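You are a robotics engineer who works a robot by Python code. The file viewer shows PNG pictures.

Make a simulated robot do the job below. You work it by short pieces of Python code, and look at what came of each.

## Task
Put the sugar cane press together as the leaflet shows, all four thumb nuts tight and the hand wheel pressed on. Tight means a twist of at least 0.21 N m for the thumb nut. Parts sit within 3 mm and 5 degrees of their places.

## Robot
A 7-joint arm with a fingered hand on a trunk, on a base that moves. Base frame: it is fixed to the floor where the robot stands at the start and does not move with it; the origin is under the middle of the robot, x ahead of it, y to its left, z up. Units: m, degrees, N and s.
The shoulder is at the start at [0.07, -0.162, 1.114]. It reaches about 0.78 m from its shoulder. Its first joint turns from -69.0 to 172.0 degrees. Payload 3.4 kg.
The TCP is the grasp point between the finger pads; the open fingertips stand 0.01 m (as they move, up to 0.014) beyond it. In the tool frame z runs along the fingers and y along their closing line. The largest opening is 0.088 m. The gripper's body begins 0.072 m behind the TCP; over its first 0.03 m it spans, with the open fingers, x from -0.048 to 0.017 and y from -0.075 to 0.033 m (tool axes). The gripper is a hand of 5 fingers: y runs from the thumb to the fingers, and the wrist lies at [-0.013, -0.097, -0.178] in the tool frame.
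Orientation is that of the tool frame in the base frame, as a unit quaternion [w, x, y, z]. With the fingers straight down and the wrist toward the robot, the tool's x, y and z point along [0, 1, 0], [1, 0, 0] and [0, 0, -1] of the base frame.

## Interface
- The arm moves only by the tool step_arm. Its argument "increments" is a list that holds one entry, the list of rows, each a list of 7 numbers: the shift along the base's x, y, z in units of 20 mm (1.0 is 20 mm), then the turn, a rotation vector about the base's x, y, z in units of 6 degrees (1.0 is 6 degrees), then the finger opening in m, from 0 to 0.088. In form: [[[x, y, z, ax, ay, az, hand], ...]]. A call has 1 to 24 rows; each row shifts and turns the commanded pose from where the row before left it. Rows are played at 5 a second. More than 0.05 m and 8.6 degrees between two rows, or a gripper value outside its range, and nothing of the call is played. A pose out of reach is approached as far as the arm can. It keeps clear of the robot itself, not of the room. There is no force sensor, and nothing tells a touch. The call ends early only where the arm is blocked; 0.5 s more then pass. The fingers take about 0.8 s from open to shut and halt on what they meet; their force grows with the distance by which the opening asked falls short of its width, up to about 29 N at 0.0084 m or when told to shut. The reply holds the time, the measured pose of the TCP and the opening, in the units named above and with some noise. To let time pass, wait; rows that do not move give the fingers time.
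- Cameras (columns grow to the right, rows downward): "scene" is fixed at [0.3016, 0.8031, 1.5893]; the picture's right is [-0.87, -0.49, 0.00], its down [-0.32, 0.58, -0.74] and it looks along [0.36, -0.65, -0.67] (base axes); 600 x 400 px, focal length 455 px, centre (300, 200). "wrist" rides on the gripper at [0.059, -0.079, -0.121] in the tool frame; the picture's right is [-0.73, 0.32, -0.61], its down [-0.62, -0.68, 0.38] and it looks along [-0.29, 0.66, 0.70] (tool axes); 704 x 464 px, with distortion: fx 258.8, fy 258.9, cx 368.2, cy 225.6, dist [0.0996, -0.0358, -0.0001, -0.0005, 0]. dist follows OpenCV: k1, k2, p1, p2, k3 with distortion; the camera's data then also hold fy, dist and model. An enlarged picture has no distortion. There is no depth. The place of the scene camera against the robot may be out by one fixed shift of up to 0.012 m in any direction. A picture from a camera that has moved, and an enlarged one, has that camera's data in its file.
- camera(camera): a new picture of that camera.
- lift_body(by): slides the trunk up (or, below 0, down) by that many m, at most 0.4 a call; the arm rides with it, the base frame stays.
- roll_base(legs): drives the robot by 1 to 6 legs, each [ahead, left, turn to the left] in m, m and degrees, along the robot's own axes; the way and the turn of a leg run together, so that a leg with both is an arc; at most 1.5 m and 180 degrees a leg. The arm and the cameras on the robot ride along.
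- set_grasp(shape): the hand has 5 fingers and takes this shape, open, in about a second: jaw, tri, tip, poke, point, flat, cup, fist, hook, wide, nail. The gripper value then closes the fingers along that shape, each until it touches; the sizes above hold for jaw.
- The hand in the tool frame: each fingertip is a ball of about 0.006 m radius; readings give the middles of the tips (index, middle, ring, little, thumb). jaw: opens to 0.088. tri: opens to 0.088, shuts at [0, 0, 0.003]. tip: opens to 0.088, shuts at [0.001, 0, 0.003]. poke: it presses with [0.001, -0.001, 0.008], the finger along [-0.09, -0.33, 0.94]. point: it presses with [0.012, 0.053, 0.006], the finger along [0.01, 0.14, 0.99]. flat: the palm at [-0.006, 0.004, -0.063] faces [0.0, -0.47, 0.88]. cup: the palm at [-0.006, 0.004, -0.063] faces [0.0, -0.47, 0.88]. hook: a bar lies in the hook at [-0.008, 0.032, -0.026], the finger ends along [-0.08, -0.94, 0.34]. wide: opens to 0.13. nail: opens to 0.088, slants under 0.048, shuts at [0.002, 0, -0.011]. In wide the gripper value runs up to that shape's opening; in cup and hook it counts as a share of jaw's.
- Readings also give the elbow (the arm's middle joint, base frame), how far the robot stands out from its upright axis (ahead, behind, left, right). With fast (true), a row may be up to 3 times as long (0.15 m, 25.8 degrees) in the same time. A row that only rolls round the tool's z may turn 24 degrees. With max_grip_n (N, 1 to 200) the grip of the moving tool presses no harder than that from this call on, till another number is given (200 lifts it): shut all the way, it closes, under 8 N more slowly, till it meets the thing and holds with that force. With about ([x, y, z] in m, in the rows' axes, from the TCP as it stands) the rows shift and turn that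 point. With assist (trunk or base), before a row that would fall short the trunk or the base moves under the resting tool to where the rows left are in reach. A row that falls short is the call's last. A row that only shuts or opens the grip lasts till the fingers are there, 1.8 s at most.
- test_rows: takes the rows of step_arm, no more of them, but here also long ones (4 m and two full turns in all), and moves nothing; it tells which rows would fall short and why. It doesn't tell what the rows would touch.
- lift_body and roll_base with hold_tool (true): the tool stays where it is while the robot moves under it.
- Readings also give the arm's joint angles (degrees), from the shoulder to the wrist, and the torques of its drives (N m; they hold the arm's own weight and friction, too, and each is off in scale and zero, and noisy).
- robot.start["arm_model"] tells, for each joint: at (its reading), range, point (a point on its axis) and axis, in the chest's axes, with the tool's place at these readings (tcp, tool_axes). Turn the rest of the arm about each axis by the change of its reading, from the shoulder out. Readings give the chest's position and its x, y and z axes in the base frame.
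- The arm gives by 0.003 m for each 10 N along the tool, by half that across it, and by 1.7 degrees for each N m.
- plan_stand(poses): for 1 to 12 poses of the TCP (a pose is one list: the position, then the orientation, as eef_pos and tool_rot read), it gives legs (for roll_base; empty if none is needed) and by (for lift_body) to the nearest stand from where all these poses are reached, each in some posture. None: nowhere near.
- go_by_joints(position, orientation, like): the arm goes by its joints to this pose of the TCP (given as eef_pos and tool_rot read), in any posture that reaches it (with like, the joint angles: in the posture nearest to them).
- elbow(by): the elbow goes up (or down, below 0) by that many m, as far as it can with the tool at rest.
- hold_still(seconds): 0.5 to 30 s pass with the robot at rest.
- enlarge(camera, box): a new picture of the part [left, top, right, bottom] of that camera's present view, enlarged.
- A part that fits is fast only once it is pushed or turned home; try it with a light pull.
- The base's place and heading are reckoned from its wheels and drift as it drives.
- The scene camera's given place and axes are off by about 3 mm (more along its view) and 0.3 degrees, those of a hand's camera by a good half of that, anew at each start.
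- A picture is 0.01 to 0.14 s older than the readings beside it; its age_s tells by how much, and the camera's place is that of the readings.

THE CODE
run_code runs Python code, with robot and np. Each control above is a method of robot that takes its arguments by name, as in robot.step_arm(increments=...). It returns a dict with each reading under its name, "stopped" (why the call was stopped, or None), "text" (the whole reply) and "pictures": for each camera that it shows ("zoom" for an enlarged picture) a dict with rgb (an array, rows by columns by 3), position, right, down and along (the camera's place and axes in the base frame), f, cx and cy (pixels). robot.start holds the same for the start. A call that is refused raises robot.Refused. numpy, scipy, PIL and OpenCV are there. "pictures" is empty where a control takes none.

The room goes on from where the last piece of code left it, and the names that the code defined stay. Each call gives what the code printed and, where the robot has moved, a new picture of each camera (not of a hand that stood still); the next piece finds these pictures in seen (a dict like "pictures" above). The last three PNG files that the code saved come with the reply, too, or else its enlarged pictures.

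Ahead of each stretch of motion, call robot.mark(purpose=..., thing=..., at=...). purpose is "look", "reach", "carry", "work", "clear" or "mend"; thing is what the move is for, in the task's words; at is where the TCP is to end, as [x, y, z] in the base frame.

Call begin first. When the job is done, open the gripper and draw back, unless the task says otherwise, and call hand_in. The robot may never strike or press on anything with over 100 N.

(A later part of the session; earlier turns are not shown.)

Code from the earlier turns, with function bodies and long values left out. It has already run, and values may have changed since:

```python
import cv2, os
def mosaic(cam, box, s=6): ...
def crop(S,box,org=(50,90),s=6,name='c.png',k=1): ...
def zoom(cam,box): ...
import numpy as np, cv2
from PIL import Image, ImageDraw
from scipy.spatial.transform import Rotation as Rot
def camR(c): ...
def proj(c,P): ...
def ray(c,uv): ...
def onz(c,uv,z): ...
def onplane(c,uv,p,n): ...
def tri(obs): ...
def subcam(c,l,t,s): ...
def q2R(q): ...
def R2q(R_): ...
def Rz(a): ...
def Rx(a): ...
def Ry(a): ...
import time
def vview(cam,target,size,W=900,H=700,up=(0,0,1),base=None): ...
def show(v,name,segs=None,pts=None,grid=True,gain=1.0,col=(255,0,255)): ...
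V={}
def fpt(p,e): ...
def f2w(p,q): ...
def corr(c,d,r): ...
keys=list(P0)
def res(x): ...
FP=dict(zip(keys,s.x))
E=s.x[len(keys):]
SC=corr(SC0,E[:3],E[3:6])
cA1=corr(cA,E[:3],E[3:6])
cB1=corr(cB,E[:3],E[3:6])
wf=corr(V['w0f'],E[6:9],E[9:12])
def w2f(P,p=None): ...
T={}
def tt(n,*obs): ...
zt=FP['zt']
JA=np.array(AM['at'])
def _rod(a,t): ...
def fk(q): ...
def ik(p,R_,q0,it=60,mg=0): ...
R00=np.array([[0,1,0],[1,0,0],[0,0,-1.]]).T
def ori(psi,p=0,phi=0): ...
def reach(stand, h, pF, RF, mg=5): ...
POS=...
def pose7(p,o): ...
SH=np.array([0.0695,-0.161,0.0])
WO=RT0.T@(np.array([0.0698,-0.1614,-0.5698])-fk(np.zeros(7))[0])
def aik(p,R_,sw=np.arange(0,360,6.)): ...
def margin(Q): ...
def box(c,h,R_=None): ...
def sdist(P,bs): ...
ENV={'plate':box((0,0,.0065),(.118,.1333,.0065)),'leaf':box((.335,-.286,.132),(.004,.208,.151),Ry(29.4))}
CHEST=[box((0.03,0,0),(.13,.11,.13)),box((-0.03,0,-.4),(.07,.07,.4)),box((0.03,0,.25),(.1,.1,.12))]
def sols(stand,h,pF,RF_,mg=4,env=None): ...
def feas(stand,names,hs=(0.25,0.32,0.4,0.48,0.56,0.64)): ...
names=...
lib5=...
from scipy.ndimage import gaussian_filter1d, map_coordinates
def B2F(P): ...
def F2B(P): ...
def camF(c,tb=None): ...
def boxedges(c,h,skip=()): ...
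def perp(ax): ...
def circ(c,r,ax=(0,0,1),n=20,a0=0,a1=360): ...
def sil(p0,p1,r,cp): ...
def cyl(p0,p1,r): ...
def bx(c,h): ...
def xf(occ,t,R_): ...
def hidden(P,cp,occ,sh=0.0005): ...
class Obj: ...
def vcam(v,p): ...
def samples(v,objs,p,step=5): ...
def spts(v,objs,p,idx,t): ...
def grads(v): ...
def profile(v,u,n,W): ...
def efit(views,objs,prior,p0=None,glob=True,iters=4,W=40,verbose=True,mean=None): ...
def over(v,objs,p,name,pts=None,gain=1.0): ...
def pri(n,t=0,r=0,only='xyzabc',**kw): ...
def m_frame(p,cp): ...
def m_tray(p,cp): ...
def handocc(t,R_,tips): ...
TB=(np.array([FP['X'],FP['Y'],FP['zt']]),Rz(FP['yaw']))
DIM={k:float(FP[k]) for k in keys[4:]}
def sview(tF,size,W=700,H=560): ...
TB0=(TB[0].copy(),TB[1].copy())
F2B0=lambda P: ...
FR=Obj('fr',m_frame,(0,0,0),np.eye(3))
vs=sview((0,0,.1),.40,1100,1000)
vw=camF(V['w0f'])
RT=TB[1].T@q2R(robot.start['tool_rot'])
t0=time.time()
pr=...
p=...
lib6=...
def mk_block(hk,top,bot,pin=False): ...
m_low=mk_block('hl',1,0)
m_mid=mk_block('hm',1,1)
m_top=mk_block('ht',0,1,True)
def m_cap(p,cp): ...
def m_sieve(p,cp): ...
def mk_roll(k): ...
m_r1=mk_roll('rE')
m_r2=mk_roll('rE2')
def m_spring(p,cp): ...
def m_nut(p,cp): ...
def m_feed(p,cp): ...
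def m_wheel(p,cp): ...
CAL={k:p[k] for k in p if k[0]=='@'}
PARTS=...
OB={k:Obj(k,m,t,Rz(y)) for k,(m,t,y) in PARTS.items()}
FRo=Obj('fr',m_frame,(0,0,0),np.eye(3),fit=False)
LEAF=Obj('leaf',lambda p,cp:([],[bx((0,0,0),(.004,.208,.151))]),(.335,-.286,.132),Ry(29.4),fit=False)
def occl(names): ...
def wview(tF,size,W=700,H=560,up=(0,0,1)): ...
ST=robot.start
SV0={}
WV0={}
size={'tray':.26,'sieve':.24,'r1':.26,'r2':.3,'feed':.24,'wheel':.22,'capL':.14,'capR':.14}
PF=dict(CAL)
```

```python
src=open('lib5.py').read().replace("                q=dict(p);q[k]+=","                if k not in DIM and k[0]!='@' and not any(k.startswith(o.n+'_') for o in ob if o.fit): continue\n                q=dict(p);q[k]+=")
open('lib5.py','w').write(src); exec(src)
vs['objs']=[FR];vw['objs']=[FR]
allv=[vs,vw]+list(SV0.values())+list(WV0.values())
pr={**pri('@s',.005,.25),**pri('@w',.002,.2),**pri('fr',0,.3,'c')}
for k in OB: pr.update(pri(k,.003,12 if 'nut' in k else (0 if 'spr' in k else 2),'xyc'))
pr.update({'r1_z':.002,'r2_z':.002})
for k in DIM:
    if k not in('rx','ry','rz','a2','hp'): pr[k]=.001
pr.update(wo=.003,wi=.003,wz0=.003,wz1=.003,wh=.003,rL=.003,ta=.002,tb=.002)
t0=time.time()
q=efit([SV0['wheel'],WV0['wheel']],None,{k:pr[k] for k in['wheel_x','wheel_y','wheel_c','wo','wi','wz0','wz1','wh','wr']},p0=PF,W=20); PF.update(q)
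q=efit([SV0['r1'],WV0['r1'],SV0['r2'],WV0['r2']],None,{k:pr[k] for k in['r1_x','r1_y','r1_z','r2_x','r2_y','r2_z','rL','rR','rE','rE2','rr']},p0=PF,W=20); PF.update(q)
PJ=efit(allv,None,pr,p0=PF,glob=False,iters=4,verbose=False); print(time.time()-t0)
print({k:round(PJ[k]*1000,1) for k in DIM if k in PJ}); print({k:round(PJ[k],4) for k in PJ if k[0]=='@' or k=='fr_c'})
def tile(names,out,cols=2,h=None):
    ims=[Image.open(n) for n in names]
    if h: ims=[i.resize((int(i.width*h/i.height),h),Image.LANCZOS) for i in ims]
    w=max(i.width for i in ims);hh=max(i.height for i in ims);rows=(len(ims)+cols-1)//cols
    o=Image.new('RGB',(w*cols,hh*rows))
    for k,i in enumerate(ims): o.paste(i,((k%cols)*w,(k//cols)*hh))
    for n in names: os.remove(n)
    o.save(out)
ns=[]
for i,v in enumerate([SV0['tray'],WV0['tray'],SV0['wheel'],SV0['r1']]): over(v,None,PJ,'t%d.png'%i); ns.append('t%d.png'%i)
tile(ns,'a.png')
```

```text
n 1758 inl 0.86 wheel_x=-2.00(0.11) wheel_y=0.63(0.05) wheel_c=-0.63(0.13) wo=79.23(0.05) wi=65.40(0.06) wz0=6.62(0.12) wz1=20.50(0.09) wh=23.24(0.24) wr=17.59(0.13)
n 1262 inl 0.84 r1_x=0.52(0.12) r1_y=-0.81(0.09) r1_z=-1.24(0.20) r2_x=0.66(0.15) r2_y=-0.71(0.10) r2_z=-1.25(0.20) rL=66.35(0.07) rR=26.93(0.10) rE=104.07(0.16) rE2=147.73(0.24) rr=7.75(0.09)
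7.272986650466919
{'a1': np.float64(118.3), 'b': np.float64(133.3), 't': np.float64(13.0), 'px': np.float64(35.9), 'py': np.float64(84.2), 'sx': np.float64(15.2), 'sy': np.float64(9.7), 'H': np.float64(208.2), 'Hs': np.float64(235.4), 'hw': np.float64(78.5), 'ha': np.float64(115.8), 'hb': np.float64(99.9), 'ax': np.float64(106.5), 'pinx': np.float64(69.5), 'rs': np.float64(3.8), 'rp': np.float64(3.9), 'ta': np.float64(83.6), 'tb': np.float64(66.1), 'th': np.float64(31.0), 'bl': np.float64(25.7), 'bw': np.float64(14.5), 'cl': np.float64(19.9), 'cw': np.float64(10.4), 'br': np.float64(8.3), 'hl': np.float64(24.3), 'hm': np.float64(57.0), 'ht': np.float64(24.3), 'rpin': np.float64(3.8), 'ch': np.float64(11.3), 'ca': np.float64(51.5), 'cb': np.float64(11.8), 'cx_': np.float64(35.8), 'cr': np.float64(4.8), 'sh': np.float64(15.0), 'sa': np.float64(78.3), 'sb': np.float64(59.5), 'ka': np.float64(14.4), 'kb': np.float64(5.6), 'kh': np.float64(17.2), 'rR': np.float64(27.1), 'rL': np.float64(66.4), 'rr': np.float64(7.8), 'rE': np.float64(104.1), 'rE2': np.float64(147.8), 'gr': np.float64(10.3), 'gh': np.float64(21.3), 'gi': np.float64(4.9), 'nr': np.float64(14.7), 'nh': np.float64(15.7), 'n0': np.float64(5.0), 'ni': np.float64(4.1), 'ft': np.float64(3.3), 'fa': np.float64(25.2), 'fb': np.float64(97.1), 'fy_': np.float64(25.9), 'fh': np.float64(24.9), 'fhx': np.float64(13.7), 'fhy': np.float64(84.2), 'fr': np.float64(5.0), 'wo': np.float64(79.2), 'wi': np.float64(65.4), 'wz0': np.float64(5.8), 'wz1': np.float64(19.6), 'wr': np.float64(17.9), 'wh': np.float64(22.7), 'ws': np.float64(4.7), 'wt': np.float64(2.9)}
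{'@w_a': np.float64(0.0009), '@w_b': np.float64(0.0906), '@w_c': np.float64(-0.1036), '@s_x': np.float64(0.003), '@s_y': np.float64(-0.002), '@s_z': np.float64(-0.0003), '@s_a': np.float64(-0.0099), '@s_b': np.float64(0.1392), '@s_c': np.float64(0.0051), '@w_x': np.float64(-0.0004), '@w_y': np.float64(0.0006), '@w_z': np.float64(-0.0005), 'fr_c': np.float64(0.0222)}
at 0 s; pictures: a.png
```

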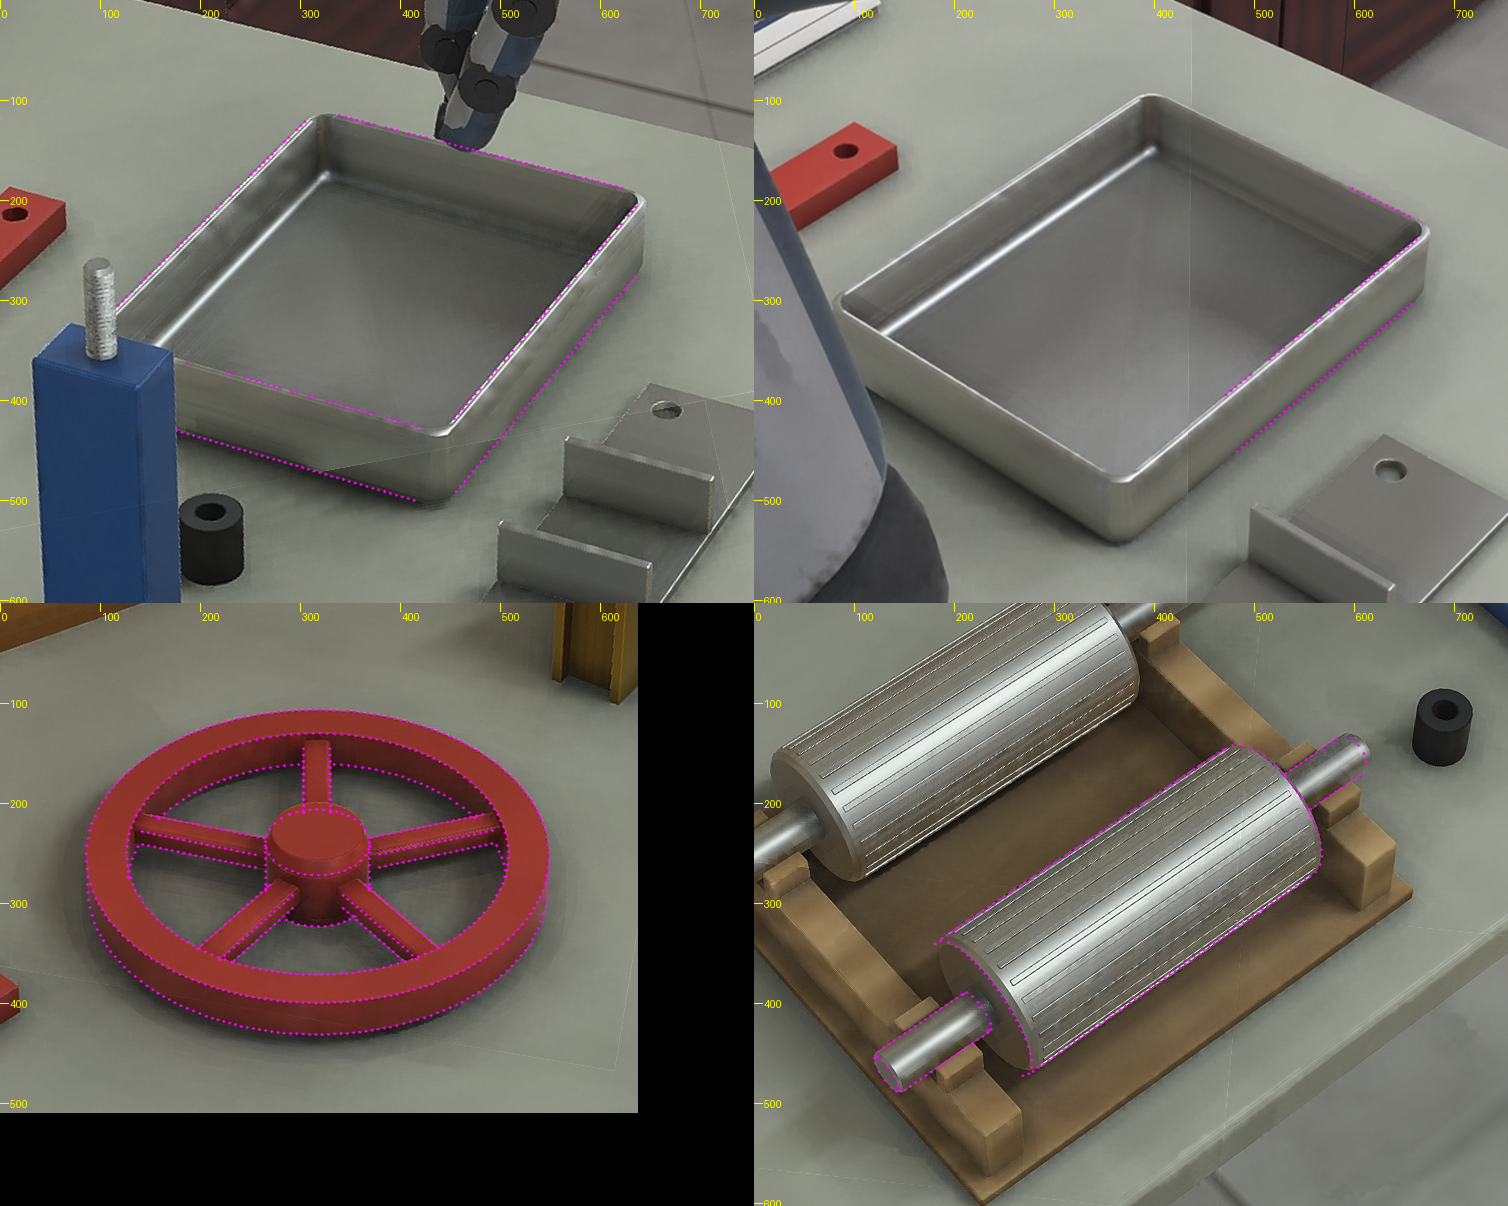

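```python
DIM.update({k:float(PJ[k]) for k in DIM if k in PJ}); CAL={k:float(PJ[k]) for k in PJ if k[0]=='@'}
for k,o in OB.items(): o.t,o.R=o.pose(PJ)
yawof=lambda R_:float(np.degrees(np.arctan2(R_[1,0],R_[0,0])))
for k,o in OB.items(): print(k,o.t,round(yawof(o.R),1),end=' | ')
lib7=r'''
from scipy.spatial.transform import Slerp
LOG=[]
def upd(r):
    global ST
    if 'eef_pos' in r: ST=r
    return r
def cur(): return B2F(ST['eef_pos']),TB[1].T@q2R(ST['tool_rot'])
def angs(R_):
    e=Rot.from_matrix(R00.T@R_).as_euler('ZXY',degrees=True); return np.array([-e[0],-e[1],e[2]]).round(2)
def stand():
    c=B2F(ST['chest position']); A=TB[1].T@np.array(ST['chest axes']).T; return c,A
def status():
    p,R_=cur(); c,A=stand()
    print('t',ST['time_s'],'tcp',p,'ang',angs(R_),'open',ST['gripper_width'],'q',ST['joint angles'],'elbow',B2F(ST['elbow']).round(3),'chest',c.round(3),round(yawof(A),1),'stopped',ST.get('stopped'))
def path(wps,start=None,v=.035,w=7.5,blend=.04,acc=.012,vend=None,g0=None):
    """wps: (pos,R,opening[,speed]); returns a list of poses, one a row"""
    p,R_=start or cur(); P=[np.array(p)];Rs=[R_];G=[GRIP if g0 is None else g0];Vs=[]
    for a in wps: P.append(np.array(a[0],float));Rs.append(Rs[-1] if a[1] is None else a[1]);G.append(G[-1] if a[2] is None else a[2]);Vs.append(a[3] if len(a)>3 else v)
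    RR=Rot.from_matrix(np.array(Rs));n=len(wps);sl=Slerp(np.arange(n+1),RR)
    Ls=[max(np.linalg.norm(P[i+1]-P[i]),np.degrees((RR[i+1]*RR[i].inv()).magnitude())*v/w*.6,1e-5) for i in range(n)]
    S=np.r_[0,np.cumsum(Ls)];s=np.linspace(0,S[-1],1200);u=np.interp(s,S,np.arange(n+1));P=np.array(P)
    X=np.array([np.interp(u,np.arange(n+1),P[:,k]) for k in range(3)]).T;Rq=sl(u);Q=Rq.as_quat()
    for i in range(1,n):
        b=min(blend,.5*Ls[i-1],.5*Ls[i]);m=np.abs(s-S[i])<b
        if m.sum()<3: continue
        t=(s[m]-S[i]+b)/(2*b);j=np.where(m)[0];a_,c_=X[j[0]].copy(),X[j[-1]].copy()
        X[m]=((1-t)**2)[:,None]*a_+(2*t*(1-t))[:,None]*P[i]+(t*t)[:,None]*c_
        ra=(Rq[int(j[0])]*RR[i].inv()).as_rotvec();rc=(Rq[int(j[-1])]*RR[i].inv()).as_rotvec()
        Q[m]=(Rot.from_rotvec(((1-t)**2)[:,None]*ra+(t*t)[:,None]*rc)*RR[i]).as_quat()
    Rq=Rot.from_quat(Q);dl=np.linalg.norm(np.diff(X,axis=0),axis=1);da=np.degrees((Rq[1:]*Rq[:-1].inv()).magnitude());ds=s[1]
    vv=np.array(Vs)[np.clip(u[:-1].astype(int),0,n-1)];vm=ds/np.maximum(np.maximum(dl/vv,da/w),1e-9)
    vm=np.minimum(vm,.08);vm[0]=min(vm[0],acc*.7);vm[-1]=min(vm[-1],vend or acc*.5)
    for i in range(1,len(vm)): vm[i]=min(vm[i],np.sqrt(vm[i-1]**2+2*acc*ds))
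    for i in range(len(vm)-2,-1,-1): vm[i]=min(vm[i],np.sqrt(vm[i+1]**2+2*acc*ds))
    tt=np.r_[0,np.cumsum(ds/vm)];N=max(1,int(np.ceil(tt[-1])));ii=np.clip(np.rint(np.interp(np.linspace(0,tt[-1],N+1),tt,np.arange(len(s)))).astype(int),0,len(s)-1)
    g=np.interp(u,np.arange(n+1),G)
    return [(X[i],Rq[int(i)].as_matrix(),float(g[i])) for i in ii]
def torows(ps):
    rows=[]
    for a,b in zip(ps[:-1],ps[1:]):
        rows.append([*map(float,TB[1]@(b[0]-a[0])/.02),*map(float,TB[1]@np.degrees(Rot.from_matrix(b[1]@a[1].T).as_rotvec())/6),round(float(np.clip(b[2],0,GMAX)),4)])
    return rows
def handsph(g):
    S=[(-.0126,-.097,-.178,.046),(-.0126,-.075,-.149,.04),(-.0126,-.058,-.126,.038),(.062,-.085,-.128,.021)]
    for t in np.linspace(0,1,5):
        for x,x2 in((.003,.007),(-.013,-.013),(-.028,-.035)): S.append((x+(x2-x)*t,-.04+.062*t,-.108+.042*t,.013))
    y=g/2+.006
    for k,tp in zip([(.010,.028,-.055),(-.006,.03,-.058),(-.022,.03,-.058),(-.038,.025,-.06),(0,-.028,-.068)],[(.005,y,.002),(-.009,y,.003),(-.023,y,0),(-.036,y,-.013),(0,-y,.002)]):
        k=np.array(k);tp=np.array(tp)
        for t in np.linspace(0,1,7): S.append((*(k+(tp-k)*t+np.array([0,np.sign(tp[1])*4*t*(1-t)*(.009 if tp[1]>0 else .003)*(1-g/.1),0])),.009-.003*t))
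    return np.array(S)
def envnow(skip=()):
    e=dict(ENV); e['table']=box((.167,0,-.02),(.335,.57,.02))
    for k,o in OB.items():
        if k in skip: continue
        for i,c in enumerate(xf(o.m(DIM,np.array([0,0,1.]))[1],o.t,o.R)):
            if c[0]=='b': e[k+str(i)]=(c[1],c[2],c[3])
            else:
                ax=c[2]-c[1];L=np.linalg.norm(ax);u,v=perp(ax/L);e[k+str(i)]=((c[1]+c[2])/2,np.array([c[3]*.93,c[3]*.93,L/2]),np.c_[u,v,ax/L])
    return e
def check(ps,skip=(),dh=0,q0=None,verbose=True,chest=None):
    c,A=chest or stand();c=c+[0,0,dh];q=np.array(ST['joint angles'] if q0 is None else q0,float);e=envnow(skip);worst={};mg=99;bad=[]
    for i,(p,R_,g) in enumerate(ps):
        s=aik(A.T@(p-c),A.T@R_,np.arange(0,360,3.));ok=False
        if s is not None:
            Q,el,w=s;m=margin(Q);k=m>-1
            if k.any():
                j=np.argmin(np.where(k,((Q-q)**2).sum(1)+60*np.maximum(12-m,0),1e12));jump=np.abs(Q[j]-q).max();q=Q[j];mg=min(mg,m[j]);ok=jump<45 or i==0
        if not ok: bad.append(i)
        H=handsph(g);X=H[:,:3]@R_.T+p;r=H[:,3];tag=np.where(np.arange(len(H))<4,'wrist',np.where(np.arange(len(H))<19,'palm','fing'))
        if ok:
            t=np.linspace(0,1,7)[:,None];X=np.vstack([X,(el[j]*(1-t)+w*t)@A.T+c,(SH*(1-t)+el[j]*t)@A.T+c]);r=np.r_[r,[.042]*7,[.055]*7];tag=np.r_[tag,['arm']*14]
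        for n,b in e.items():
            if np.linalg.norm(b[0]-p)>.7 and n not in('table','wallback'): continue
            d=sdist(X,[b])-r;j2=d.argmin()
            if d[j2]<worst.get(tag[j2],(9,))[0]: worst[tag[j2]]=(round(float(d[j2]),4),n,i)
    if verbose: print('rows',len(ps)-1,'margin %.0f'%mg,'bad',bad,{str(k):v for k,v in worst.items()},'q',q.round(0))
    return q
def play(ps,test=True,**kw):
    global GRIP
    rows=torows(ps)
    n=(len(rows)+23)//24;k=(len(rows)+n-1)//n
    for i in range(0,len(rows),k):
        ch=rows[i:i+k]
        if test and 'assist' not in kw:
            t=robot.test_rows(increments=[ch])['text']
            if not t.startswith('every row'): print('TEST:',t); return False
        r=upd(robot.step_arm(increments=[ch],**kw));GRIP=ch[-1][6];LOG.append((r['time_s'],cur(),r['joint torques']))
        if r['stopped']: print('STOPPED',r['stopped'],r['text'][:400]); return False
    return True
def mark(purpose,thing,pF): robot.mark(purpose=purpose,thing=thing,at=[round(float(a),4) for a in F2B(pF)])
def rel(d,n=1,g=None,rv=(0,0,0),**kw):
    global GRIP
    g=GRIP if g is None else g
    row=[*map(float,TB[1]@np.array(d,float)/.02/n),*map(float,TB[1]@np.array(rv,float)/6/n),g]
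    r=upd(robot.step_arm(increments=[[row]*n],**kw));GRIP=g;LOG.append((r['time_s'],cur(),r['joint torques']))
    if r['stopped']: print('STOPPED',r['stopped'])
    return r
def testlong(ps,k=None):
    k=k or (len(ps)-1+23)//24; q=ps[::k]+([ps[-1]] if (len(ps)-1)%k else [])
    print(robot.test_rows(increments=[torows(q)])['text'].split('fingertips')[0])
def blank(): Image.new('RGB',(8,8)).save('z.png')
'''
open('lib7.py','w').write(lib7); exec(lib7); GRIP=.088; GMAX=.088
status()
o=OB['tray']; Rg=ori(yawof(o.R)-180,20); pg=o.t+o.R@np.array([DIM['ta']-.001,0,.019]); print(pg)
for dh in(0,.05,.08):
    p0,R0=cur(); ps=path([(pg+[-.02,-.01,.12],Rg,.035),(pg,None,.03)],start=(p0+[0,0,dh],R0)); check(ps,skip=['tray'],dh=dh)
ps=path([(pg+[-.02,-.01,.12],Rg,.035),(pg,None,.03)]); testlong(ps)
```

```text
tray [ 0.0442 -0.4057  0.    ] 89.4 | sieve [0.3065 0.4637 0.    ] 0.3 | lowA [ 0.1758 -0.035   0.    ] -6.2 | lowB [0.1577 0.2939 0.    ] 71.5 | midA [ 0.3773 -0.0055  0.    ] -65.8 | midB [0.08   0.4997 0.    ] 2.1 | topB [0.1659 0.0381 0.    ] 92.1 | topA [ 0.2107 -0.2552  0.    ] -60.6 | r1 [-0.0972  0.3472  0.0405] 0.1 | r2 [0.0024 0.3473 0.0405] 0.1 | spr1 [-0.0939  0.1926  0.    ] 0.0 | spr2 [ 0.0325 -0.2634  0.    ] 0.0 | capL [0.3671 0.3038 0.    ] 13.2 | capR [ 0.1874 -0.3685  0.    ] 89.3 | nut1 [-0.1235 -0.4937  0.    ] -10.3 | nut2 [ 0.1722 -0.1643  0.    ] 5.5 | nut3 [0.0845 0.2008 0.    ] -2.9 | nut4 [0.2434 0.3491 0.    ] -13.7 | feed [-0.0793 -0.3196  0.    ] -0.1 | wheel [0.32   0.1641 0.    ] 40.5 | t 0.0 tcp [-0.2232 -0.0207  0.3601] ang [15.13  0.08  0.08] open 0.0878 q [145.4, 10.3, -97.3, 108.4, -73.9, 80.8, -84.4] elbow [-0.267 -0.312  0.56 ] chest [-0.554 -0.197  0.31 ] 15.1 stopped None
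[ 0.045  -0.3232  0.019 ]
<string>:27: RuntimeWarning: invalid value encountered in divide
<string>:27: RuntimeWarning: divide by zero encountered in scalar divide
rows 20 margin -1 bad [11, 12, 13, 14, 15, 16] {'fing': (0.0039, 'table', 20), 'arm': (0.0346, 'post-1-1', 19), 'wrist': (0.0306, 'post1-1', 20)} q [ 93. -20. 144.  56. -15.  66. -58.]
<string>:27: RuntimeWarning: invalid value encountered in divide
<string>:27: RuntimeWarning: divide by zero encountered in scalar divide
rows 20 margin -0 bad [11, 12, 13, 14, 15, 16] {'fing': (0.0039, 'table', 20), 'arm': (0.0386, 'post-1-1', 18), 'wrist': (0.0306, 'post1-1', 20)} q [ 84. -18. 139.  46. -11.  68. -56.]
<string>:27: RuntimeWarning: invalid value encountered in divide
<string>:27: RuntimeWarning: divide by zero encountered in scalar divide
rows 21 margin -1 bad [11, 12, 13, 14, 15, 16] {'fing': (0.0039, 'table', 21), 'arm': (0.0401, 'post-1-1', 19), 'wrist': (0.0306, 'post1-1', 21)} q [ 78. -15. 138.  37. -11.  71. -55.]
would fall short: row 11, 12, 13, 14, 15 (row 11: joint 3, 6 at its end (1 is at the shoulder); short by 0.031 m and 7.0 degrees; another posture of the arm reaches the last pose; with assist the robot looks for a place from which the rows are in reach)
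at 0 s; pictures: scene, wrist
```

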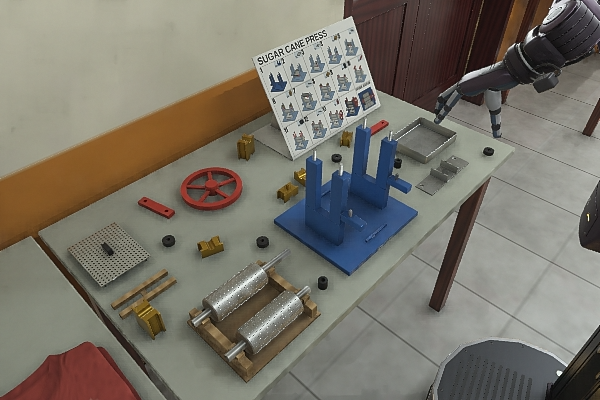

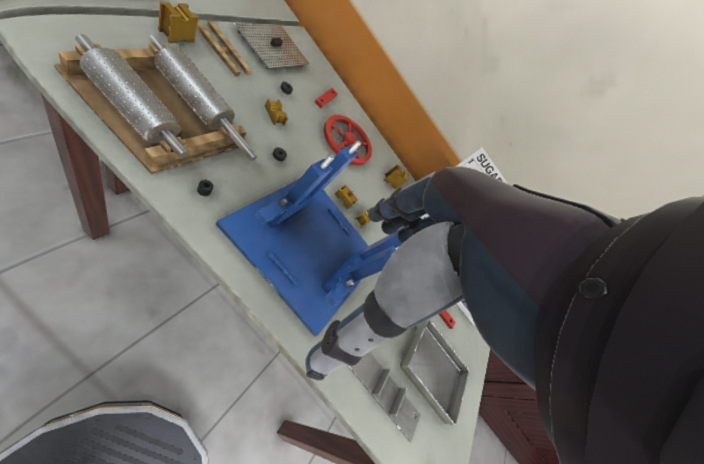

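```python
import warnings; warnings.simplefilter('ignore')
def table(st,names,hs=(0.3,0.36,0.42,0.48,0.54,0.6,0.645)):
    print('stand',st,hs)
    for k in names:
        p,o=POS[k]; row=[];best=None
        for h in hs:
            s=sols(st,h,p,ori(*o),mg=0)
            if s is None: row.append('  .'); continue
            Q,el,m,cl=s; k_=(cl>.008)&(Q[:,5]>0)&(Q[:,1]<95)
            if not k_.any(): row.append('  x'); continue
            j=np.argmax(np.where(k_,m,-1)); row.append('%3d'%m[j])
            if best is None or m[j]>best[0]: best=(m[j],Q[j],el[j])
        print('%8s'%k,' '.join(row), '' if best is None else (best[1].round(0),best[2].round(2)))
for st in [(-0.40,0.15,40),(-0.39,0.19,30),(-0.37,0.22,22)]: table(st,names)
```

```text
stand (-0.4, 0.15, 40) (0.3, 0.36, 0.42, 0.48, 0.54, 0.6, 0.645)
   trayB  28  22  21  26  32   .   . (array([  20.,   67., -111.,   54., -123.,   49.,  -14.]), array([-0.04, -0.11,  0.4 ]))
   trayP   .   .   .   7  14  22  29 (array([-37.,  25., -24.,  75.,  98.,  51., -39.]), array([-0.28, -0.12,  0.4 ]))
   trayU   .   .   .   .   .   1   7 (array([-58.,  49., -25., 124., 120.,  73., -58.]), array([-0.23, -0.21,  0.51]))
   sieve  21   .   .   .   .   .   . (array([  82.,    5., -124.,   23., -124.,   50.,  -89.]), array([-0.01,  0.26,  0.24]))
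  sieveP   .   .   7  12  20  29  34 (array([-31.,  30., -19.,  75., 107.,  43., -46.]), array([-0.24, -0.12,  0.4 ]))
  sieveU   .   .   .   .   .   1   7 (array([ -58.,   17.,   20.,  134.,  155.,   41., -114.]), array([-0.36, -0.16,  0.47]))
    lowA  13  34  35  31   .   .   . (array([ 39.,  84., -89.,  63., -14.,  46.,  68.]), array([-0.02, -0.14,  0.37]))
    lowB   8  10  12  15  22  26   . (array([  50.,   15., -115.,   32., -137.,   48.,  -57.]), array([-0.04,  0.18,  0.4 ]))
   slotL   8   7   9  14  19  31  39 (array([ 23.,  82., -86., 104.,  -7.,   5.,  53.]), array([-0.03, -0.14,  0.58]))
   slotR   5  13  19  23  25  14  19 (array([137.,  67., 122., 102.,  56.,  51.,  -5.]), array([ 0.01, -0.1 ,  0.6 ]))
  slotLU   x   5  10   7   8  12  15 (array([-50.,  53.,  36., 127., -95.,  61., 134.]), array([-0.17, -0.2 ,  0.52]))
  slotRU   .   x   3   9  14  20  26 (array([144.,  60., 113., 107.,  56.,  54.,  -4.]), array([ 0.  , -0.09,  0.74]))
      r1   9   4   0   0   0  11  17 (array([ -2.,  -5., -31.,  68., 134.,  63., -90.]), array([-0.26,  0.11,  0.34]))
      r2   6   5   4   4  12  18  20 (array([  9.,  -0., -26.,  60., 143.,  57., -96.]), array([-0.2 ,  0.13,  0.34]))
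      rP   .   .   .   2   2   4   7 (array([-16.,  66., -57., 102., 157.,  55., -48.]), array([-0.09, -0.15,  0.5 ]))
      rU   .   .   .   .   .   .   2 (array([ -37.,    4.,   42.,  138., -162.,   73., -165.]), array([-0.35, -0.07,  0.39]))
    midA  24  32   .   .   .   .   . (array([  75.,   67., -112.,   35.,  -32.,   29.,  135.]), array([ 0.04, -0.05,  0.31]))
    midB  13  13  20  29   .   .   . (array([  71.,   17., -114.,   51.,  -60.,   22.,  142.]), array([0.02, 0.2 , 0.37]))
stand (-0.39, 0.19, 30) (0.3, 0.36, 0.42, 0.48, 0.54, 0.6, 0.645)
   trayB  19  14  14  22  30   .   . (array([  29.,   63., -116.,   49., -127.,   49.,  -21.]), array([-0.06, -0.11,  0.39]))
   trayP   .   .   1  10  19  25  31 (array([-34.,  29., -28.,  74.,  94.,  47., -37.]), array([-0.29, -0.1 ,  0.4 ]))
   trayU   .   .   .   .   .   4   9 (array([-53.,  59., -31., 123., 120.,  72., -55.]), array([-0.23, -0.2 ,  0.52]))
   sieve  24   .   .   .   .   .   . (array([  81.,    1., -113.,   31., -138.,   54.,  -89.]), array([0.  , 0.25, 0.24]))
  sieveP   .   .   6  18  25  33  38 (array([-27.,  34., -24.,  74., 103.,  39., -44.]), array([-0.25, -0.1 ,  0.4 ]))
  sieveU   .   .   .   .   .   2   7 (array([ -58.,   28.,   17.,  132.,  156.,   39., -111.]), array([-0.36, -0.15,  0.48]))
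    lowA  24  27  30  26   .   .   . (array([  67.,   75., -117.,   58.,  -14.,   50.,   67.]), array([-0.02, -0.12,  0.37]))
    lowB   9  10  11  16  20  24   . (array([  51.,   10., -119.,   35., -140.,   48.,  -57.]), array([-0.03,  0.18,  0.4 ]))
   slotL  11  10  12  16  23  33  41 (array([ 37.,  78., -97., 102., -44.,  11.,  85.]), array([-0.06, -0.14,  0.57]))
   slotR   7  14  20  24  19  44  43 (array([  3.,  94., -73.,  89.,   3.,  36.,  34.]), array([-0.09, -0.18,  0.6 ]))
  slotLU   x   4  11  10  10  14  18 (array([-47.,  64.,  28., 125., -90.,  56., 131.]), array([-0.17, -0.2 ,  0.54]))
  slotRU   .   x   3  12  17  24  23 (array([146.,  51., 118., 107.,  46.,  56.,   5.]), array([-0.03, -0.08,  0.74]))
      r1   7   6   0   .   1  13  19 (array([ -5.,  -3., -38.,  71., 134.,  62., -93.]), array([-0.27,  0.11,  0.34]))
      r2   8   6   3   4  13  19  20 (array([  7.,  -1., -33.,  62., 143.,  56., -99.]), array([-0.21,  0.13,  0.34]))
      rP   .   .   .   4   4   5   8 (array([ 11.,  68., -88., 101., 156.,  53., -45.]), array([-0.09, -0.14,  0.51]))
      rU   .   .   .   .   .   0   5 (array([ -38.,   14.,   35.,  137., -159.,   71., -163.]), array([-0.35, -0.07,  0.4 ]))
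    midA  17  20   .   .   .   .   . (array([  56.,   48.,  -16.,   22., -113.,   51.,  136.]), array([ 0.03, -0.01,  0.26]))
    midB  13  13  20  29  25   .   . (array([  72.,   11., -116.,   53.,  -61.,   22.,  143.]), array([0.02, 0.2 , 0.37]))
stand (-0.37, 0.22, 22) (0.3, 0.36, 0.42, 0.48, 0.54, 0.6, 0.645)
   trayB  11   6  13  21  29   .   . (array([  31.,   61., -109.,   47., -135.,   52.,  -27.]), array([-0.07, -0.11,  0.38]))
   trayP   .   .   3  12  22  27  34 (array([-32.,  33., -33.,  73.,  91.,  45., -34.]), array([-0.3 , -0.09,  0.41]))
   trayU   .   .   .   .   .   6  12 (array([-49.,  63., -36., 122., 118.,  68., -54.]), array([-0.24, -0.19,  0.53]))
   sieve  21   .   .   .   .   .   . (array([  82.,   -2., -114.,   41., -140.,   57.,  -84.]), array([0.02, 0.24, 0.25]))
  sieveP   .   0  11  20  30  36  42 (array([-24.,  37., -30.,  73., 100.,  37., -42.]), array([-0.26, -0.09,  0.4 ]))
  sieveU   .   .   .   .   .   3  12 (array([ -33.,  -11.,   44.,  132., -143.,   46.,  155.]), array([-0.4 ,  0.07,  0.38]))
    lowA  21  26  28  25   .   .   . (array([  68.,   70., -114.,   57.,  -21.,   52.,   70.]), array([-0.03, -0.12,  0.36]))
    lowB   9   9  11  14  19  20   . (array([  53.,    7., -124.,   41., -143.,   50.,  -54.]), array([-0.02,  0.17,  0.4 ]))
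   slotL  11  10  12  16  23  33  41 (array([  42.,   75., -100.,  102.,  -56.,   15.,   93.]), array([-0.07, -0.15,  0.56]))
   slotR   8  14  21  18  11  41  41 (array([  5.,  91., -67.,  88., -16.,  39.,  47.]), array([-0.12, -0.19,  0.58]))
  slotLU   x   4  11  10  11  14  18 (array([-45.,  75.,  19., 125., -85.,  49., 128.]), array([-0.16, -0.19,  0.57]))
  slotRU   .   x   5  12  19  21  15 (array([149.,  52., 126., 105.,  34.,  51.,  13.]), array([-0.05, -0.1 ,  0.74]))
      r1   5   1   0   .   2  11  19 (array([ -8.,  -1., -45.,  73., 133.,  61., -93.]), array([-0.27,  0.12,  0.34]))
      r2  10   6   3   3  10  20  20 (array([   4.,   -0.,  -40.,   65.,  143.,   56., -100.]), array([-0.21,  0.13,  0.34]))
      rP   .   .   .   7   6   7  10 (array([  25.,   67., -104.,  100.,  154.,   52.,  -44.]), array([-0.09, -0.14,  0.51]))
      rU   0   .   .   .   .   0   7 (array([ -38.,   19.,   31.,  136., -156.,   69., -164.]), array([-0.35, -0.07,  0.4 ]))
    midA  17  21   .   .   .   .   . (array([  58.,   41.,  -14.,   24., -119.,   53.,  135.]), array([ 0.03, -0.  ,  0.26]))
    midB  13  12  18  27  24   .   . (array([  45.,    5.,  -57.,   58., -121.,   53.,  144.]), array([-0.03,  0.18,  0.27]))
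at 0 s; pictures: none, as the robot has not moved
```

```python
def bestm(st,p,R_,hs):
    Rs=Rz(st[2]);best=(-9,None)
    for h in hs:
        o=np.array([st[0],st[1],h]);pc=Rs.T@(np.array(p)-o);Rc=Rs.T@R_
        D=np.linalg.norm(pc+Rc@WO-SH)
        if D>.556 or D<.22: continue
        Q,el,w=aik(pc,Rc,np.arange(0,360,10.));m=margin(Q);k=(m>best[0])&(Q[:,1]<100)&(Q[:,2]<60)&(Q[:,0]<130)
        if not k.any(): continue
        el=el[k];m=m[k];t=np.linspace(0,1,5)[:,None,None];fa=el*(1-t)+w*t;ua=SH*(1-t)+el*t
        ok=np.minimum(sdist(fa,CHEST).min(0),sdist(ua[3:],CHEST).min(0))>.05
        ok&=(sdist(fa@Rs.T+o,ENVS).min(0)>.052)&(sdist(ua@Rs.T+o,ENVS).min(0)>.07)
        if ok.any(): best=(m[ok].max(),h)
    return best
ENVS=[box((0,.0844,.117),(.051,.01,.118)),box((0,-.0844,.117),(.051,.01,.118)),ENV['leaf']]
KP={'trayB':[((0.045,-0.323,0.019),(-90,20,0))],'trayA':[((0.045,-0.488,0.019),(90,20,0))],'trayP':[((-0.083,0,0.03),(0,20,0))],'trayU':[((-0.083,0,0.26),(0,20,0))],
'sieve':[((0.3065,0.464,0.025),(0,20,0))],'sieveU':[((0,0,0.27),(0,20,0))],'sieveP':[((0,0,0.04),(0,20,0))],
'lowA':[((0.176,-0.035,0.017),(84,0,0))],'lowB':[((0.158,0.294,0.017),(-18.5,0,0))],'slotL':[((0,0.084,0.24),(90,0,0))],'slotR':[((0,-0.084,0.24),(90,0,0))],
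'r1':[((-0.097,0.347,0.04),(0,20,0))],'r2':[((0,0.347,0.04),(0,20,0))],'rU':[((0,0,0.26),(0,20,0))],'rP':[((0,0,0.1),(0,20,0))],
'midA':[((0.377,-0.0055,0.048),(24,0,0))],'midB':[((0.08,0.5,0.048),(92,0,0))],'topB':[((0.166,0.038,0.017),(2,0,0))],'topA':[((0.211,-0.255,0.017),(29,0,0))],
'spr1':[((-0.094,0.193,0.012),(70,0,0))],'spr2':[((0.0325,-0.263,0.012),(50,0,0))],'capL':[((0.367,0.304,0.007),(103,0,-20))],'capR':[((0.187,-0.3685,0.007),(0,0,0))],
'nut3':[((0.085,0.2,0.01),(0,0,0))],'nut4':[((0.243,0.35,0.01),(50,0,0))],'nut2':[((0.172,-0.164,0.01),(60,0,0))],'nut1':[((-0.124,-0.493,0.01),(0,0,0))],
'feed':[((-0.08,-0.32,0.015),(90,0,-25))],'wheel':[((0.32,0.164,0.017),(20,0,0))],'wheelP':[((0,-0.16,0.161),(90,90,0))]}
XS=(-.56,-.5,-.44,-.38,-.32);YS=np.arange(-.3,.51,.1);HD=(0,20)
MG={};t0=time.time()
for k,L_ in KP.items():
    p,o=L_[0];R_=ori(*o)
    MG[k]=np.array([[[bestm((x,y,hd),p,R_,(.27,.35,.43,.51,.58,.645))[0] for y in YS] for x in XS] for hd in HD])
print(time.time()-t0)
print('y',YS)
for k in KP:
    print(k.ljust(7),' || '.join(' | '.join(''.join('.' if m<4 else str(min(9,int(m/5))) for m in r) for r in M) for M in MG[k]))
blank()
```

```text
8.16947865486145
y [-0.3 -0.2 -0.1  0.   0.1  0.2  0.3  0.4  0.5]
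trayB   ...1..... | ...111... | ...2222.. | ..12132.. | ..02243.. || ..1211... | ..2313... | ..14232.. | ..22332.. | ..24255..
trayA   ......... | 2........ | 40....... | 52....... | 63....... || ......... | 3........ | 51....... | 62....... | 73.......
trayP   .14689999 | .14689999 | .14689999 | .03689998 | ....88888 || 035799998 | .34789998 | .24688876 | .13577665 | ....66553
trayU   .12456799 | .02444589 | ..0422477 | ...111367 | ....00255 || 123444688 | .11323566 | ...211443 | ...1.1321 | ....0..1.
sieve   ......... | ......... | ........6 | .......57 | ......246 || ......... | ........8 | .......78 | ......568 | .....3468
sieveU  .13456999 | .12456899 | .12344589 | .0.322479 | ...211369 || 223457999 | 123445787 | .12323576 | ..1211454 | ...1.1332
sieveP  .13689999 | .14689999 | .14689999 | .14689999 | .13689999 || 146799999 | 135799998 | .35799998 | .24688877 | .14677785
lowA    ......... | ......... | ...4..... | .36762... | 158886... || ......... | ......... | .6775.... | 688875... | 7999974..
lowB    ......... | ......468 | .....2578 | .....2478 | .....2468 || ......577 | .....5588 | ....35589 | ....23578 | ...023679
slotL   ...6653.. | ..477752. | .15888651 | .26888753 | .26655664 || .5787641. | .6989863. | 379988851 | 378656853 | 366434694
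slotR   .5654.... | 367764... | 4788752.. | 4887763.. | 57556751. || 787752... | 8898750.. | 8888963.. | 8755744.. | 75334861.
r1      .....2579 | .....2579 | .....2579 | .....1479 | ........8 || ....24689 | ....13679 | ....13578 | ....02376 | ........5
r2      .....2579 | .....3579 | .....3579 | .....2579 | .....3579 || ...024689 | ....24689 | ....14689 | ....13679 | ....13577
rU      .13457999 | .12456899 | .12444699 | .01433479 | ...311369 || 233457999 | 123445799 | .11433576 | ..1212454 | ...201332
rP      .13689999 | .14689999 | .14689999 | .14689999 | .13688999 || 146899998 | 135799999 | .34799898 | .24687777 | .13665565
midA    ......... | ......... | ......... | ......... | ...6..... || ......... | ......... | ......... | ....1.... | ..8999...
midB    ......... | .......45 | ......367 | ......478 | .....1489 || .......44 | ......777 | .....5889 | .....6999 | ....26999
topB    ......... | ...0279.. | ...16999. | ...27999. | ..147999. || ...4388.. | ..14899.. | ...48999. | ..478999. | .1579999.
topA    ......... | ......... | 6888..... | 79998.... | 799997... || ......... | 8997..... | 99996.... | 999994... | 999997...
spr1    ..1589997 | ..1589998 | ..2589999 | ..2589999 | ..2589999 || .27999998 | .36899999 | .25899999 | .15799999 | .14799999
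spr2    89974.... | 89997.... | 899984... | 999996... | 9999971.. || 99995.... | 99997.... | 999994... | 999996... | 999993...
capL    ......... | ......... | ......... | ......... | ......... || ......... | ......... | ......... | ......... | .......4.
capR    ......... | 687...... | 7899..... | 79999.... | 899997... || 67....... | 8998..... | 89998.... | 99999.... | 999998...
nut3    ....13899 | ....25899 | ....15899 | ....25799 | ....25899 || ...248999 | ...158999 | ....56899 | ...047999 | ...155999
nut4    ......... | ......... | ......... | ......478 | .....3799 || ......... | ......... | .....1597 | .....8999 | ....69999
nut2    ......... | ......... | 47875.... | 689973... | 799996... || ......... | 7886..... | 99986.... | 999985... | 999997...
nut1    99999.... | 99999.... | 99999.... | 99996.... | 99998.... || 99997.... | 99997.... | 98976.... | 88974.... | 67762....
feed    99984.... | 99996.... | 999972... | 999973... | 999983... || 99994.... | 99995.... | 99995.... | 99985.... | 99984....
wheel   ......... | ......... | ......... | ......1.. | ....47977 || ......... | ......... | ......... | ....6883. | ...789997
wheelP  .1....... | 531...... | 753...... | 8641..... | 7541..... || 42....... | 642...... | 853...... | 653...... | 643......
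at 0 s; pictures: z.png
```

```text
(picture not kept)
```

```python
def sim(st,h,start,q0,wps,skip=()):
    ch=(np.array([st[0],st[1],h]),Rz(st[2])); ps=path(wps,start=start,g0=.04); q=check(ps,skip=skip,q0=q0,chest=ch); return (ps[-1][0],ps[-1][1]),q
def fkF(st,h,q):
    p,R_,_,_=fk(q); return Rz(st[2])@p+[st[0],st[1],h],Rz(st[2])@R_
up=lambda s,d:(s[0]+[0,0,d],s[1])
for st in [(-0.41,0.15,35),(-0.40,0.2,30),(-0.42,0.2,40)]:
    print(st)
    s=fkF(st,.52,JA); q=JA
    s,q=sim(st,.52,s,q,[((-.05,-.1,.42),ori(-40,15),None),(pg+[0,-.01,.12],Rg,None),(pg,None,None)],['tray'])
    s=up(s,.12)
    s,q=sim(st,.64,s,q,[((0.0,-.29,.26),ori(-75,20),None),((-.083,0,.28),ori(0,20),None),((-.083,0,.032),None,None)],['tray'])
    s,q=sim(st,.64,s,q,[((-.083,0,.1),None,None),((-.04,0.02,.30),None,None),((.2,.36,.39),None,None)],['tray'])
    s=up(s,-.32)
    s,q=sim(st,.32,s,q,[((.3065,.464,.07),None,None),((.3065,.464,.025),None,None)],['sieve'])
```

```text
(-0.41, 0.15, 35)
rows 34 margin -1 bad [7, 8, 9, 10, 11, 12, 13, 14, 15, 16, 17, 18, 19, 20, 21, 22] {'arm': (0.0359, 'post-1-1', 34), 'fing': (0.0022, 'table', 34), 'wrist': (0.0306, 'post1-1', 34)} q [   7.   70.  -75.   60. -138.   63.  -26.]
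rows 24 margin -1 bad [8, 13] {'fing': (0.0022, 'plate', 24), 'wrist': (0.0448, 'stud1-1', 0), 'arm': (0.1813, 'stud11', 10), 'palm': (0.0264, 'arm-1', 24)} q [-34.  -8.  27.  78.   9.  12.   3.]
rows 24 margin -0 bad [11, 12, 13, 14] {'fing': (0.0022, 'plate', 0), 'palm': (0.0264, 'arm-1', 1), 'wrist': (0.1679, 'spr10', 0), 'arm': (0.179, 'stud-11', 20)} q [ 33. -13.   3.  92. -42. -73.  26.]
rows 8 margin 8 bad [6, 7, 8] {'arm': (0.0026, 'r11', 1), 'fing': (0.0082, 'table', 8), 'wrist': (0.0722, 'midB1', 8), 'palm': (0.2209, 'wheel10', 8)} q [ 66.  -9.   1.  25. -49. -53.  58.]
(-0.4, 0.2, 30)
rows 34 margin -0 bad [7, 8, 9, 10, 11, 12, 13, 14, 15, 16, 17, 18, 19, 20, 21, 22] {'arm': (0.0229, 'post-1-1', 34), 'fing': (0.0022, 'table', 34), 'wrist': (0.0335, 'post1-1', 32)} q [  22.   67.  -97.   51. -133.   53.  -28.]
rows 24 margin -1 bad [6, 7] {'fing': (0.0022, 'plate', 24), 'wrist': (0.0448, 'stud1-1', 0), 'arm': (0.2164, 'stud-11', 0), 'palm': (0.0264, 'arm-1', 24)} q [-33.  -6.  33.  75. -31.  16.  40.]
rows 24 margin -0 bad [11, 12, 13, 14] {'fing': (0.0022, 'plate', 0), 'palm': (0.0264, 'arm-1', 1), 'wrist': (0.1679, 'spr10', 0), 'arm': (0.1835, 'stud-11', 18)} q [ 28. -14.   2.  99. -39. -74.  21.]
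rows 8 margin 7 bad [] {'arm': (-0.0176, 'r10', 2), 'fing': (0.0082, 'table', 8), 'wrist': (0.0722, 'midB1', 8), 'palm': (0.2209, 'wheel10', 8)} q [ 62.  -9.  -8.  24. -45. -49.  61.]
(-0.42, 0.2, 40)
rows 36 margin -1 bad [7, 8, 9, 10, 11, 12, 13, 14, 15, 16, 17, 18, 19, 20, 21, 22, 23] {'arm': (0.0, 'stud-1-1', 36), 'fing': (0.0022, 'table', 36), 'wrist': (0.0365, 'post1-1', 33)} q [  22.   65. -125.   40. -104.   37.  -27.]
rows 24 margin -1 bad [6, 7] {'fing': (0.0022, 'plate', 24), 'wrist': (0.0448, 'stud1-1', 0), 'arm': (0.2002, 'stud11', 0), 'palm': (0.0264, 'arm-1', 24)} q [-35.  -4.  35.  73.  -7.  16.  25.]
rows 24 margin -1 bad [13, 14] {'fing': (0.0022, 'plate', 0), 'palm': (0.0264, 'arm-1', 1), 'wrist': (0.1679, 'spr10', 0), 'arm': (0.1753, 'stud-11', 18)} q [ 30. -14.  19. 103. -38. -70.  11.]
rows 8 margin 9 bad [] {'arm': (-0.0257, 'r10', 2), 'fing': (0.0082, 'table', 8), 'wrist': (0.0722, 'midB1', 8), 'palm': (0.2209, 'wheel10', 8)} q [ 56.  -5.  20.  39. -55. -47.  45.]
at 0 s; pictures: none, as the robot has not moved
```

```python
lib8=r'''
def dp(ps,ch,q0=None,skip=(),verbose=True):
    c,A=ch;e=list(envnow(skip).values());e=[b for b in e if b[0][2]+b[1].max()>.06][:60];prev=None;back=[];QS=[];EL_=[];CL=[]
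    for i,(p,R_,g) in enumerate(ps):
        s=aik(A.T@(p-c),A.T@R_,np.arange(0,360,4.))
        if s is None:
            if verbose: print('out of reach at',i)
            return None
        Q,el,w=s;m=margin(Q);k=m>-1;Q,el,m=Q[k],el[k],m[k]
        if not len(Q):
            if verbose: print('no posture at',i)
            return None
        t=np.linspace(0,1,5)[:,None,None];fa=el*(1-t)+w*t;ua=SH*(1-t)+el*t
        sc=np.minimum(sdist(fa,CHEST).min(0),sdist(ua[3:],CHEST).min(0))-.045
        cl=np.minimum(sdist(fa@A.T+c,e).min(0)-.042,sdist(ua@A.T+c,e).min(0)-.055)
        cost=np.maximum(25-m,0)**2*.6+1e6*np.maximum(.01-sc,0)**2*5+1e6*np.maximum(.02-cl,0)**2*3
        if prev is None: tot=cost+(0 if q0 is None else ((Q-q0)**2).sum(1)*3);back.append(None)
        else:
            D=((Q[:,None]-QS[-1][None])**2).sum(2)+prev[None];back.append(D.argmin(1));tot=D.min(1)+cost
        prev=tot;QS.append(Q);EL_.append(el@A.T+c);CL.append(cl)
    j=prev.argmin();out=[];els=[];cls=[]
    for i in range(len(ps)-1,-1,-1):
        out.append(QS[i][j]);els.append(EL_[i][j]);cls.append(CL[i][j])
        if i: j=back[i][j]
    out=np.array(out[::-1])
    if verbose: print('dp cost %.0f margin %.0f (row %d) maxstep %.0f clear %.3f'%(prev.min(),margin(out).min(),margin(out).argmin(),np.abs(np.diff(out,axis=0)).max(),min(cls)),'q0',out[0].round(0),'q',out[-1].round(0),'elbow',els[0].round(2))
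    return out
def sim(st,h,start,q0,wps,skip=()):
    ch=(np.array([st[0],st[1],h]),Rz(st[2])); ps=path(wps,start=start,g0=.04); q=dp(ps,ch,q0,skip); return (ps[-1][0],ps[-1][1]),(None if q is None else q[-1])
'''
open('lib8.py','w').write(lib8); exec(lib8)
pA=o.t*0+OB['tray'].t+OB['tray'].R@np.array([-DIM['ta']+.001,0,.019]); RA=ori(yawof(OB['tray'].R),20)
for st,h in [((-0.44,-0.3,0),.42),((-0.42,-0.3,0),.45),((-0.42,-0.36,0),.42),((-0.42,-0.3,15),.45),((-0.42,-0.36,15),.45)]:
    print(st,h); s=fkF(st,h,JA)
    s,q=sim(st,h,s,JA,[(pA+[0,0,.12],RA,None),(pA,None,None)],['tray'])
for st,h in [((-0.44,0.1,20),.45),((-0.42,0.1,15),.5),((-0.46,0.05,15),.45)]:
    print('B',st,h); s=fkF(st,h,JA)
    s,q=sim(st,h,s,JA,[(pg+[0,0,.12],Rg,None),(pg,None,None)],['tray'])
```

```text
Traceback (most recent call last):
  File "code26", line 33, in <module>
    pA=o.t*0+OB['tray'].t+OB['tray'].R@np.array([-DIM['ta']+.001,0,.019]); RA=ori(yawof(OB['tray'].R),20)
       ^^^
AttributeError: 'tuple' object has no attribute 't'
at 0 s; pictures: none, as the robot has not moved
```

```python
pA=OB['tray'].t+OB['tray'].R@np.array([-DIM['ta']+.001,0,.019]); RA=ori(yawof(OB['tray'].R),20)
for st,h in [((-0.44,-0.3,0),.42),((-0.42,-0.3,0),.45),((-0.42,-0.36,0),.42),((-0.42,-0.3,15),.45),((-0.42,-0.36,15),.45)]:
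    print(st,h); s=fkF(st,h,JA)
    s,q=sim(st,h,s,JA,[(pA+[0,0,.12],RA,None),(pA,None,None)],['tray'])
for st,h in [((-0.44,0.1,20),.45),((-0.42,0.1,15),.5),((-0.46,0.05,15),.45)]:
    print('B',st,h); s=fkF(st,h,JA)
    s,q=sim(st,h,s,JA,[(pg+[0,0,.12],Rg,None),(pg,None,None)],['tray'])
```

```text
(-0.44, -0.3, 0) 0.42
dp cost 71330 margin 3 (row 0) maxstep 185 clear 0.126 q0 [ 148.   10. -100.  108.  -72.   78.  -85.] q [  55.   45.  -85.   55.  145.  -65. -110.] elbow [-0.17 -0.66  0.29]
(-0.42, -0.3, 0) 0.45
dp cost 72149 margin 3 (row 0) maxstep 197 clear 0.126 q0 [ 148.   10. -100.  108.  -72.   78.  -85.] q [  51.   44.  -84.   55.  145.  -63. -114.] elbow [-0.16 -0.66  0.3 ]
(-0.42, -0.36, 0) 0.42
dp cost 70991 margin 3 (row 0) maxstep 198 clear 0.126 q0 [ 148.   10. -100.  108.  -72.   78.  -85.] q [  54.   46.  -86.   70.  141.  -52. -102.] elbow [-0.16 -0.72  0.28]
(-0.42, -0.3, 15) 0.45
no posture at 7
(-0.42, -0.36, 15) 0.45
dp cost 76050 margin -0 (row 7) maxstep 200 clear 0.126 q0 [ 148.   10. -100.  108.  -72.   78.  -85.] q [  31.   60.  -64.   73.  142.  -51. -108.] elbow [-0.15 -0.72  0.3 ]
B (-0.44, 0.1, 20) 0.45
no posture at 9
B (-0.42, 0.1, 15) 0.5
no posture at 9
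B (-0.46, 0.05, 15) 0.45
no posture at 11
at 0 s; pictures: none, as the robot has not moved
```

```python
lib9=r'''
def chs(st,h): return (np.array([st[0],st[1],h]),Rz(st[2]))
def toch(ps,ch): return [(ch[1].T@(p-ch[0]),ch[1].T@R_,g) for p,R_,g in ps]
def fromch(ps,ch): return [(ch[1]@p+ch[0],ch[1]@R_,g) for p,R_,g in ps]
def hyp(segs,n=24):
    """segs: list of (poses in F, chest); tests them as if from the present stand"""
    ps=[]
    for P,ch in segs: ps+=fromch(toch(P,ch),stand())[(1 if ps else 0):]
    ps[0]=(*cur(),.04);keep=list(range(len(ps)))
    while len(keep)>n+1:
        er=[]
        for a,b,c in zip(keep[:-2],keep[1:-1],keep[2:]):
            d=ps[c][0]-ps[a][0];L=d@d;t=np.clip((ps[b][0]-ps[a][0])@d/L,0,1) if L>1e-8 else .5
            ra=Rot.from_matrix(ps[c][1]@ps[a][1].T).as_rotvec()
            er.append(np.linalg.norm(ps[a][0]+t*d-ps[b][0])+.2*Rot.from_matrix(ps[b][1]@(Rot.from_rotvec(t*ra).as_matrix()@ps[a][1]).T).magnitude()+.03*np.sqrt(L))
        keep.pop(1+int(np.argmin(er)))
    print(keep,robot.test_rows(increments=[torows([ps[i] for i in keep])])['text'].split('fingertips')[0].strip())
def jvia(q0,q1,ch,ts=(.25,.5,.75)):
    o=[]
    for t in ts:
        p,R_,_,_=fk(np.array(q0)*(1-t)+np.array(q1)*t);o.append((ch[1]@p+ch[0],ch[1]@R_,None))
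    return o
def bestq(p,R_,ch,near=None,w=.0005,sign=0):
    Q,el,_=aik(ch[1].T@(p-ch[0]),ch[1].T@R_,np.arange(0,360,3.));m=np.minimum(margin(Q),35)
    if near is not None: m=m-w*((Q-near)**2).sum(1)
    if sign: m=np.where(Q[:,5]*sign>0,m,-999)
    return Q[m.argmax()]
def poseq(q,ch):
    p,R_,_,_=fk(q);return ch[1]@p+ch[0],ch[1]@R_
'''
open('lib9.py','w').write(lib9); exec(lib9)
T1=(-0.42,-0.33,10); L1=(-0.44,0.39,20)
ch=chs(T1,.45); q1=bestq(pA+[0,0,.10],RA,ch,JA); print(q1)
via=jvia(JA,q1,ch)
for a in via: print(a[0],angs(a[1]))
s=poseq(JA,ch); P1=path(via+[(pA+[0,0,.10],RA,None),(pA,None,None)],start=s); Q=dp(P1,ch,JA,['tray']); check(P1,['tray'],chest=ch)
ch2=chs(T1,.62); P2=path([(pA+[0,0,.28],None,None)],start=(pA+[0,0,.17],RA)); Q=dp(P2,ch2,Q[-1],['tray'])
ch3=chs(L1,.62); s=fromch(toch(P2[-1:],ch2),ch3)[0][:2]; print(s[0],angs(s[1]))
P3=path([((-.083,0,.28),ori(0,20),None),((-.083,0,.032),None,None)],start=s); Q=dp(P3,ch3,Q[-1],['tray']);print(Q[::3].round(0))
hyp([(P1,ch),(P2,ch2),(P3,ch3)])
```

```text
[  74.7775   67.7872 -110.3424   86.1074  -19.8948   48.124    70.8449]
[-0.0153 -0.1959  0.4512] [-35.72 -43.04  20.65]
[ 0.0577 -0.2511  0.3694] [-147.68  -53.46  -45.29]
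[ 0.0877 -0.3553  0.2433] [153.    -4.69 -46.22]
dp cost 2727 margin 3 (row 0) maxstep 8 clear 0.126 q0 [ 148.   10. -100.  108.  -72.   78.  -85.] q [  62.   56. -113.   67.   -5.   51.   51.] elbow [-0.12 -0.68  0.35]
rows 45 margin 9 bad [] {'fing': (-0.006, 'table', 45), 'arm': (0.4177, 'nut10', 0), 'palm': (0.4766, 'wallback', 9), 'wrist': (0.2671, 'leaf', 26)} q [  66.   54. -121.   67.    2.   51.   48.]
dp cost 387 margin 21 (row 5) maxstep 8 clear 0.289 q0 [  62.   56. -113.   67.   -5.   51.   51.] q [  87.   66. -126.   88.  -11.   47.   65.] elbow [-0.13 -0.72  0.6 ]
[0.0438 0.3145 0.299 ] [99.42 20.    0.  ]
dp cost 10001 margin 11 (row 14) maxstep 28 clear 0.109 q0 [  82.   68. -118.   88.  -16.   47.   69.] q [-14.  55. -64.  52.  93.  49.   3.] elbow [-0.27  0.03  0.42]
[[  82.   68. -118.   88.  -16.   47.   69.]
 [  33.   84.  -68.  100.  -25.   35.   79.]
 [   8.   98.  -63.  109.   37.   25.   26.]
 [   1.  105.  -75.  114.   83.   40.   -7.]
 [ -19.  107.  -73.  116.  105.   62.  -10.]
 [ -31.  102.  -68.  112.  116.   70.   -7.]
 [ -30.   84.  -60.   95.  113.   60.  -11.]
 [ -20.   62.  -60.   66.   99.   50.   -4.]]
[0, 1, 8, 10, 12, 19, 20, 22, 29, 31, 33, 39, 40, 41, 42, 45, 50, 56, 60, 63, 64, 65, 66, 70, 73] would fall short: row 23, 24 (row 23: joint 3 at its end (1 is at the shoulder); short by 0.119 m and 0.0 degrees; another posture of the arm reaches the last pose; with assist the robot looks for a place from which the rows are in reach)
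at 0 s; pictures: scene, wrist
```

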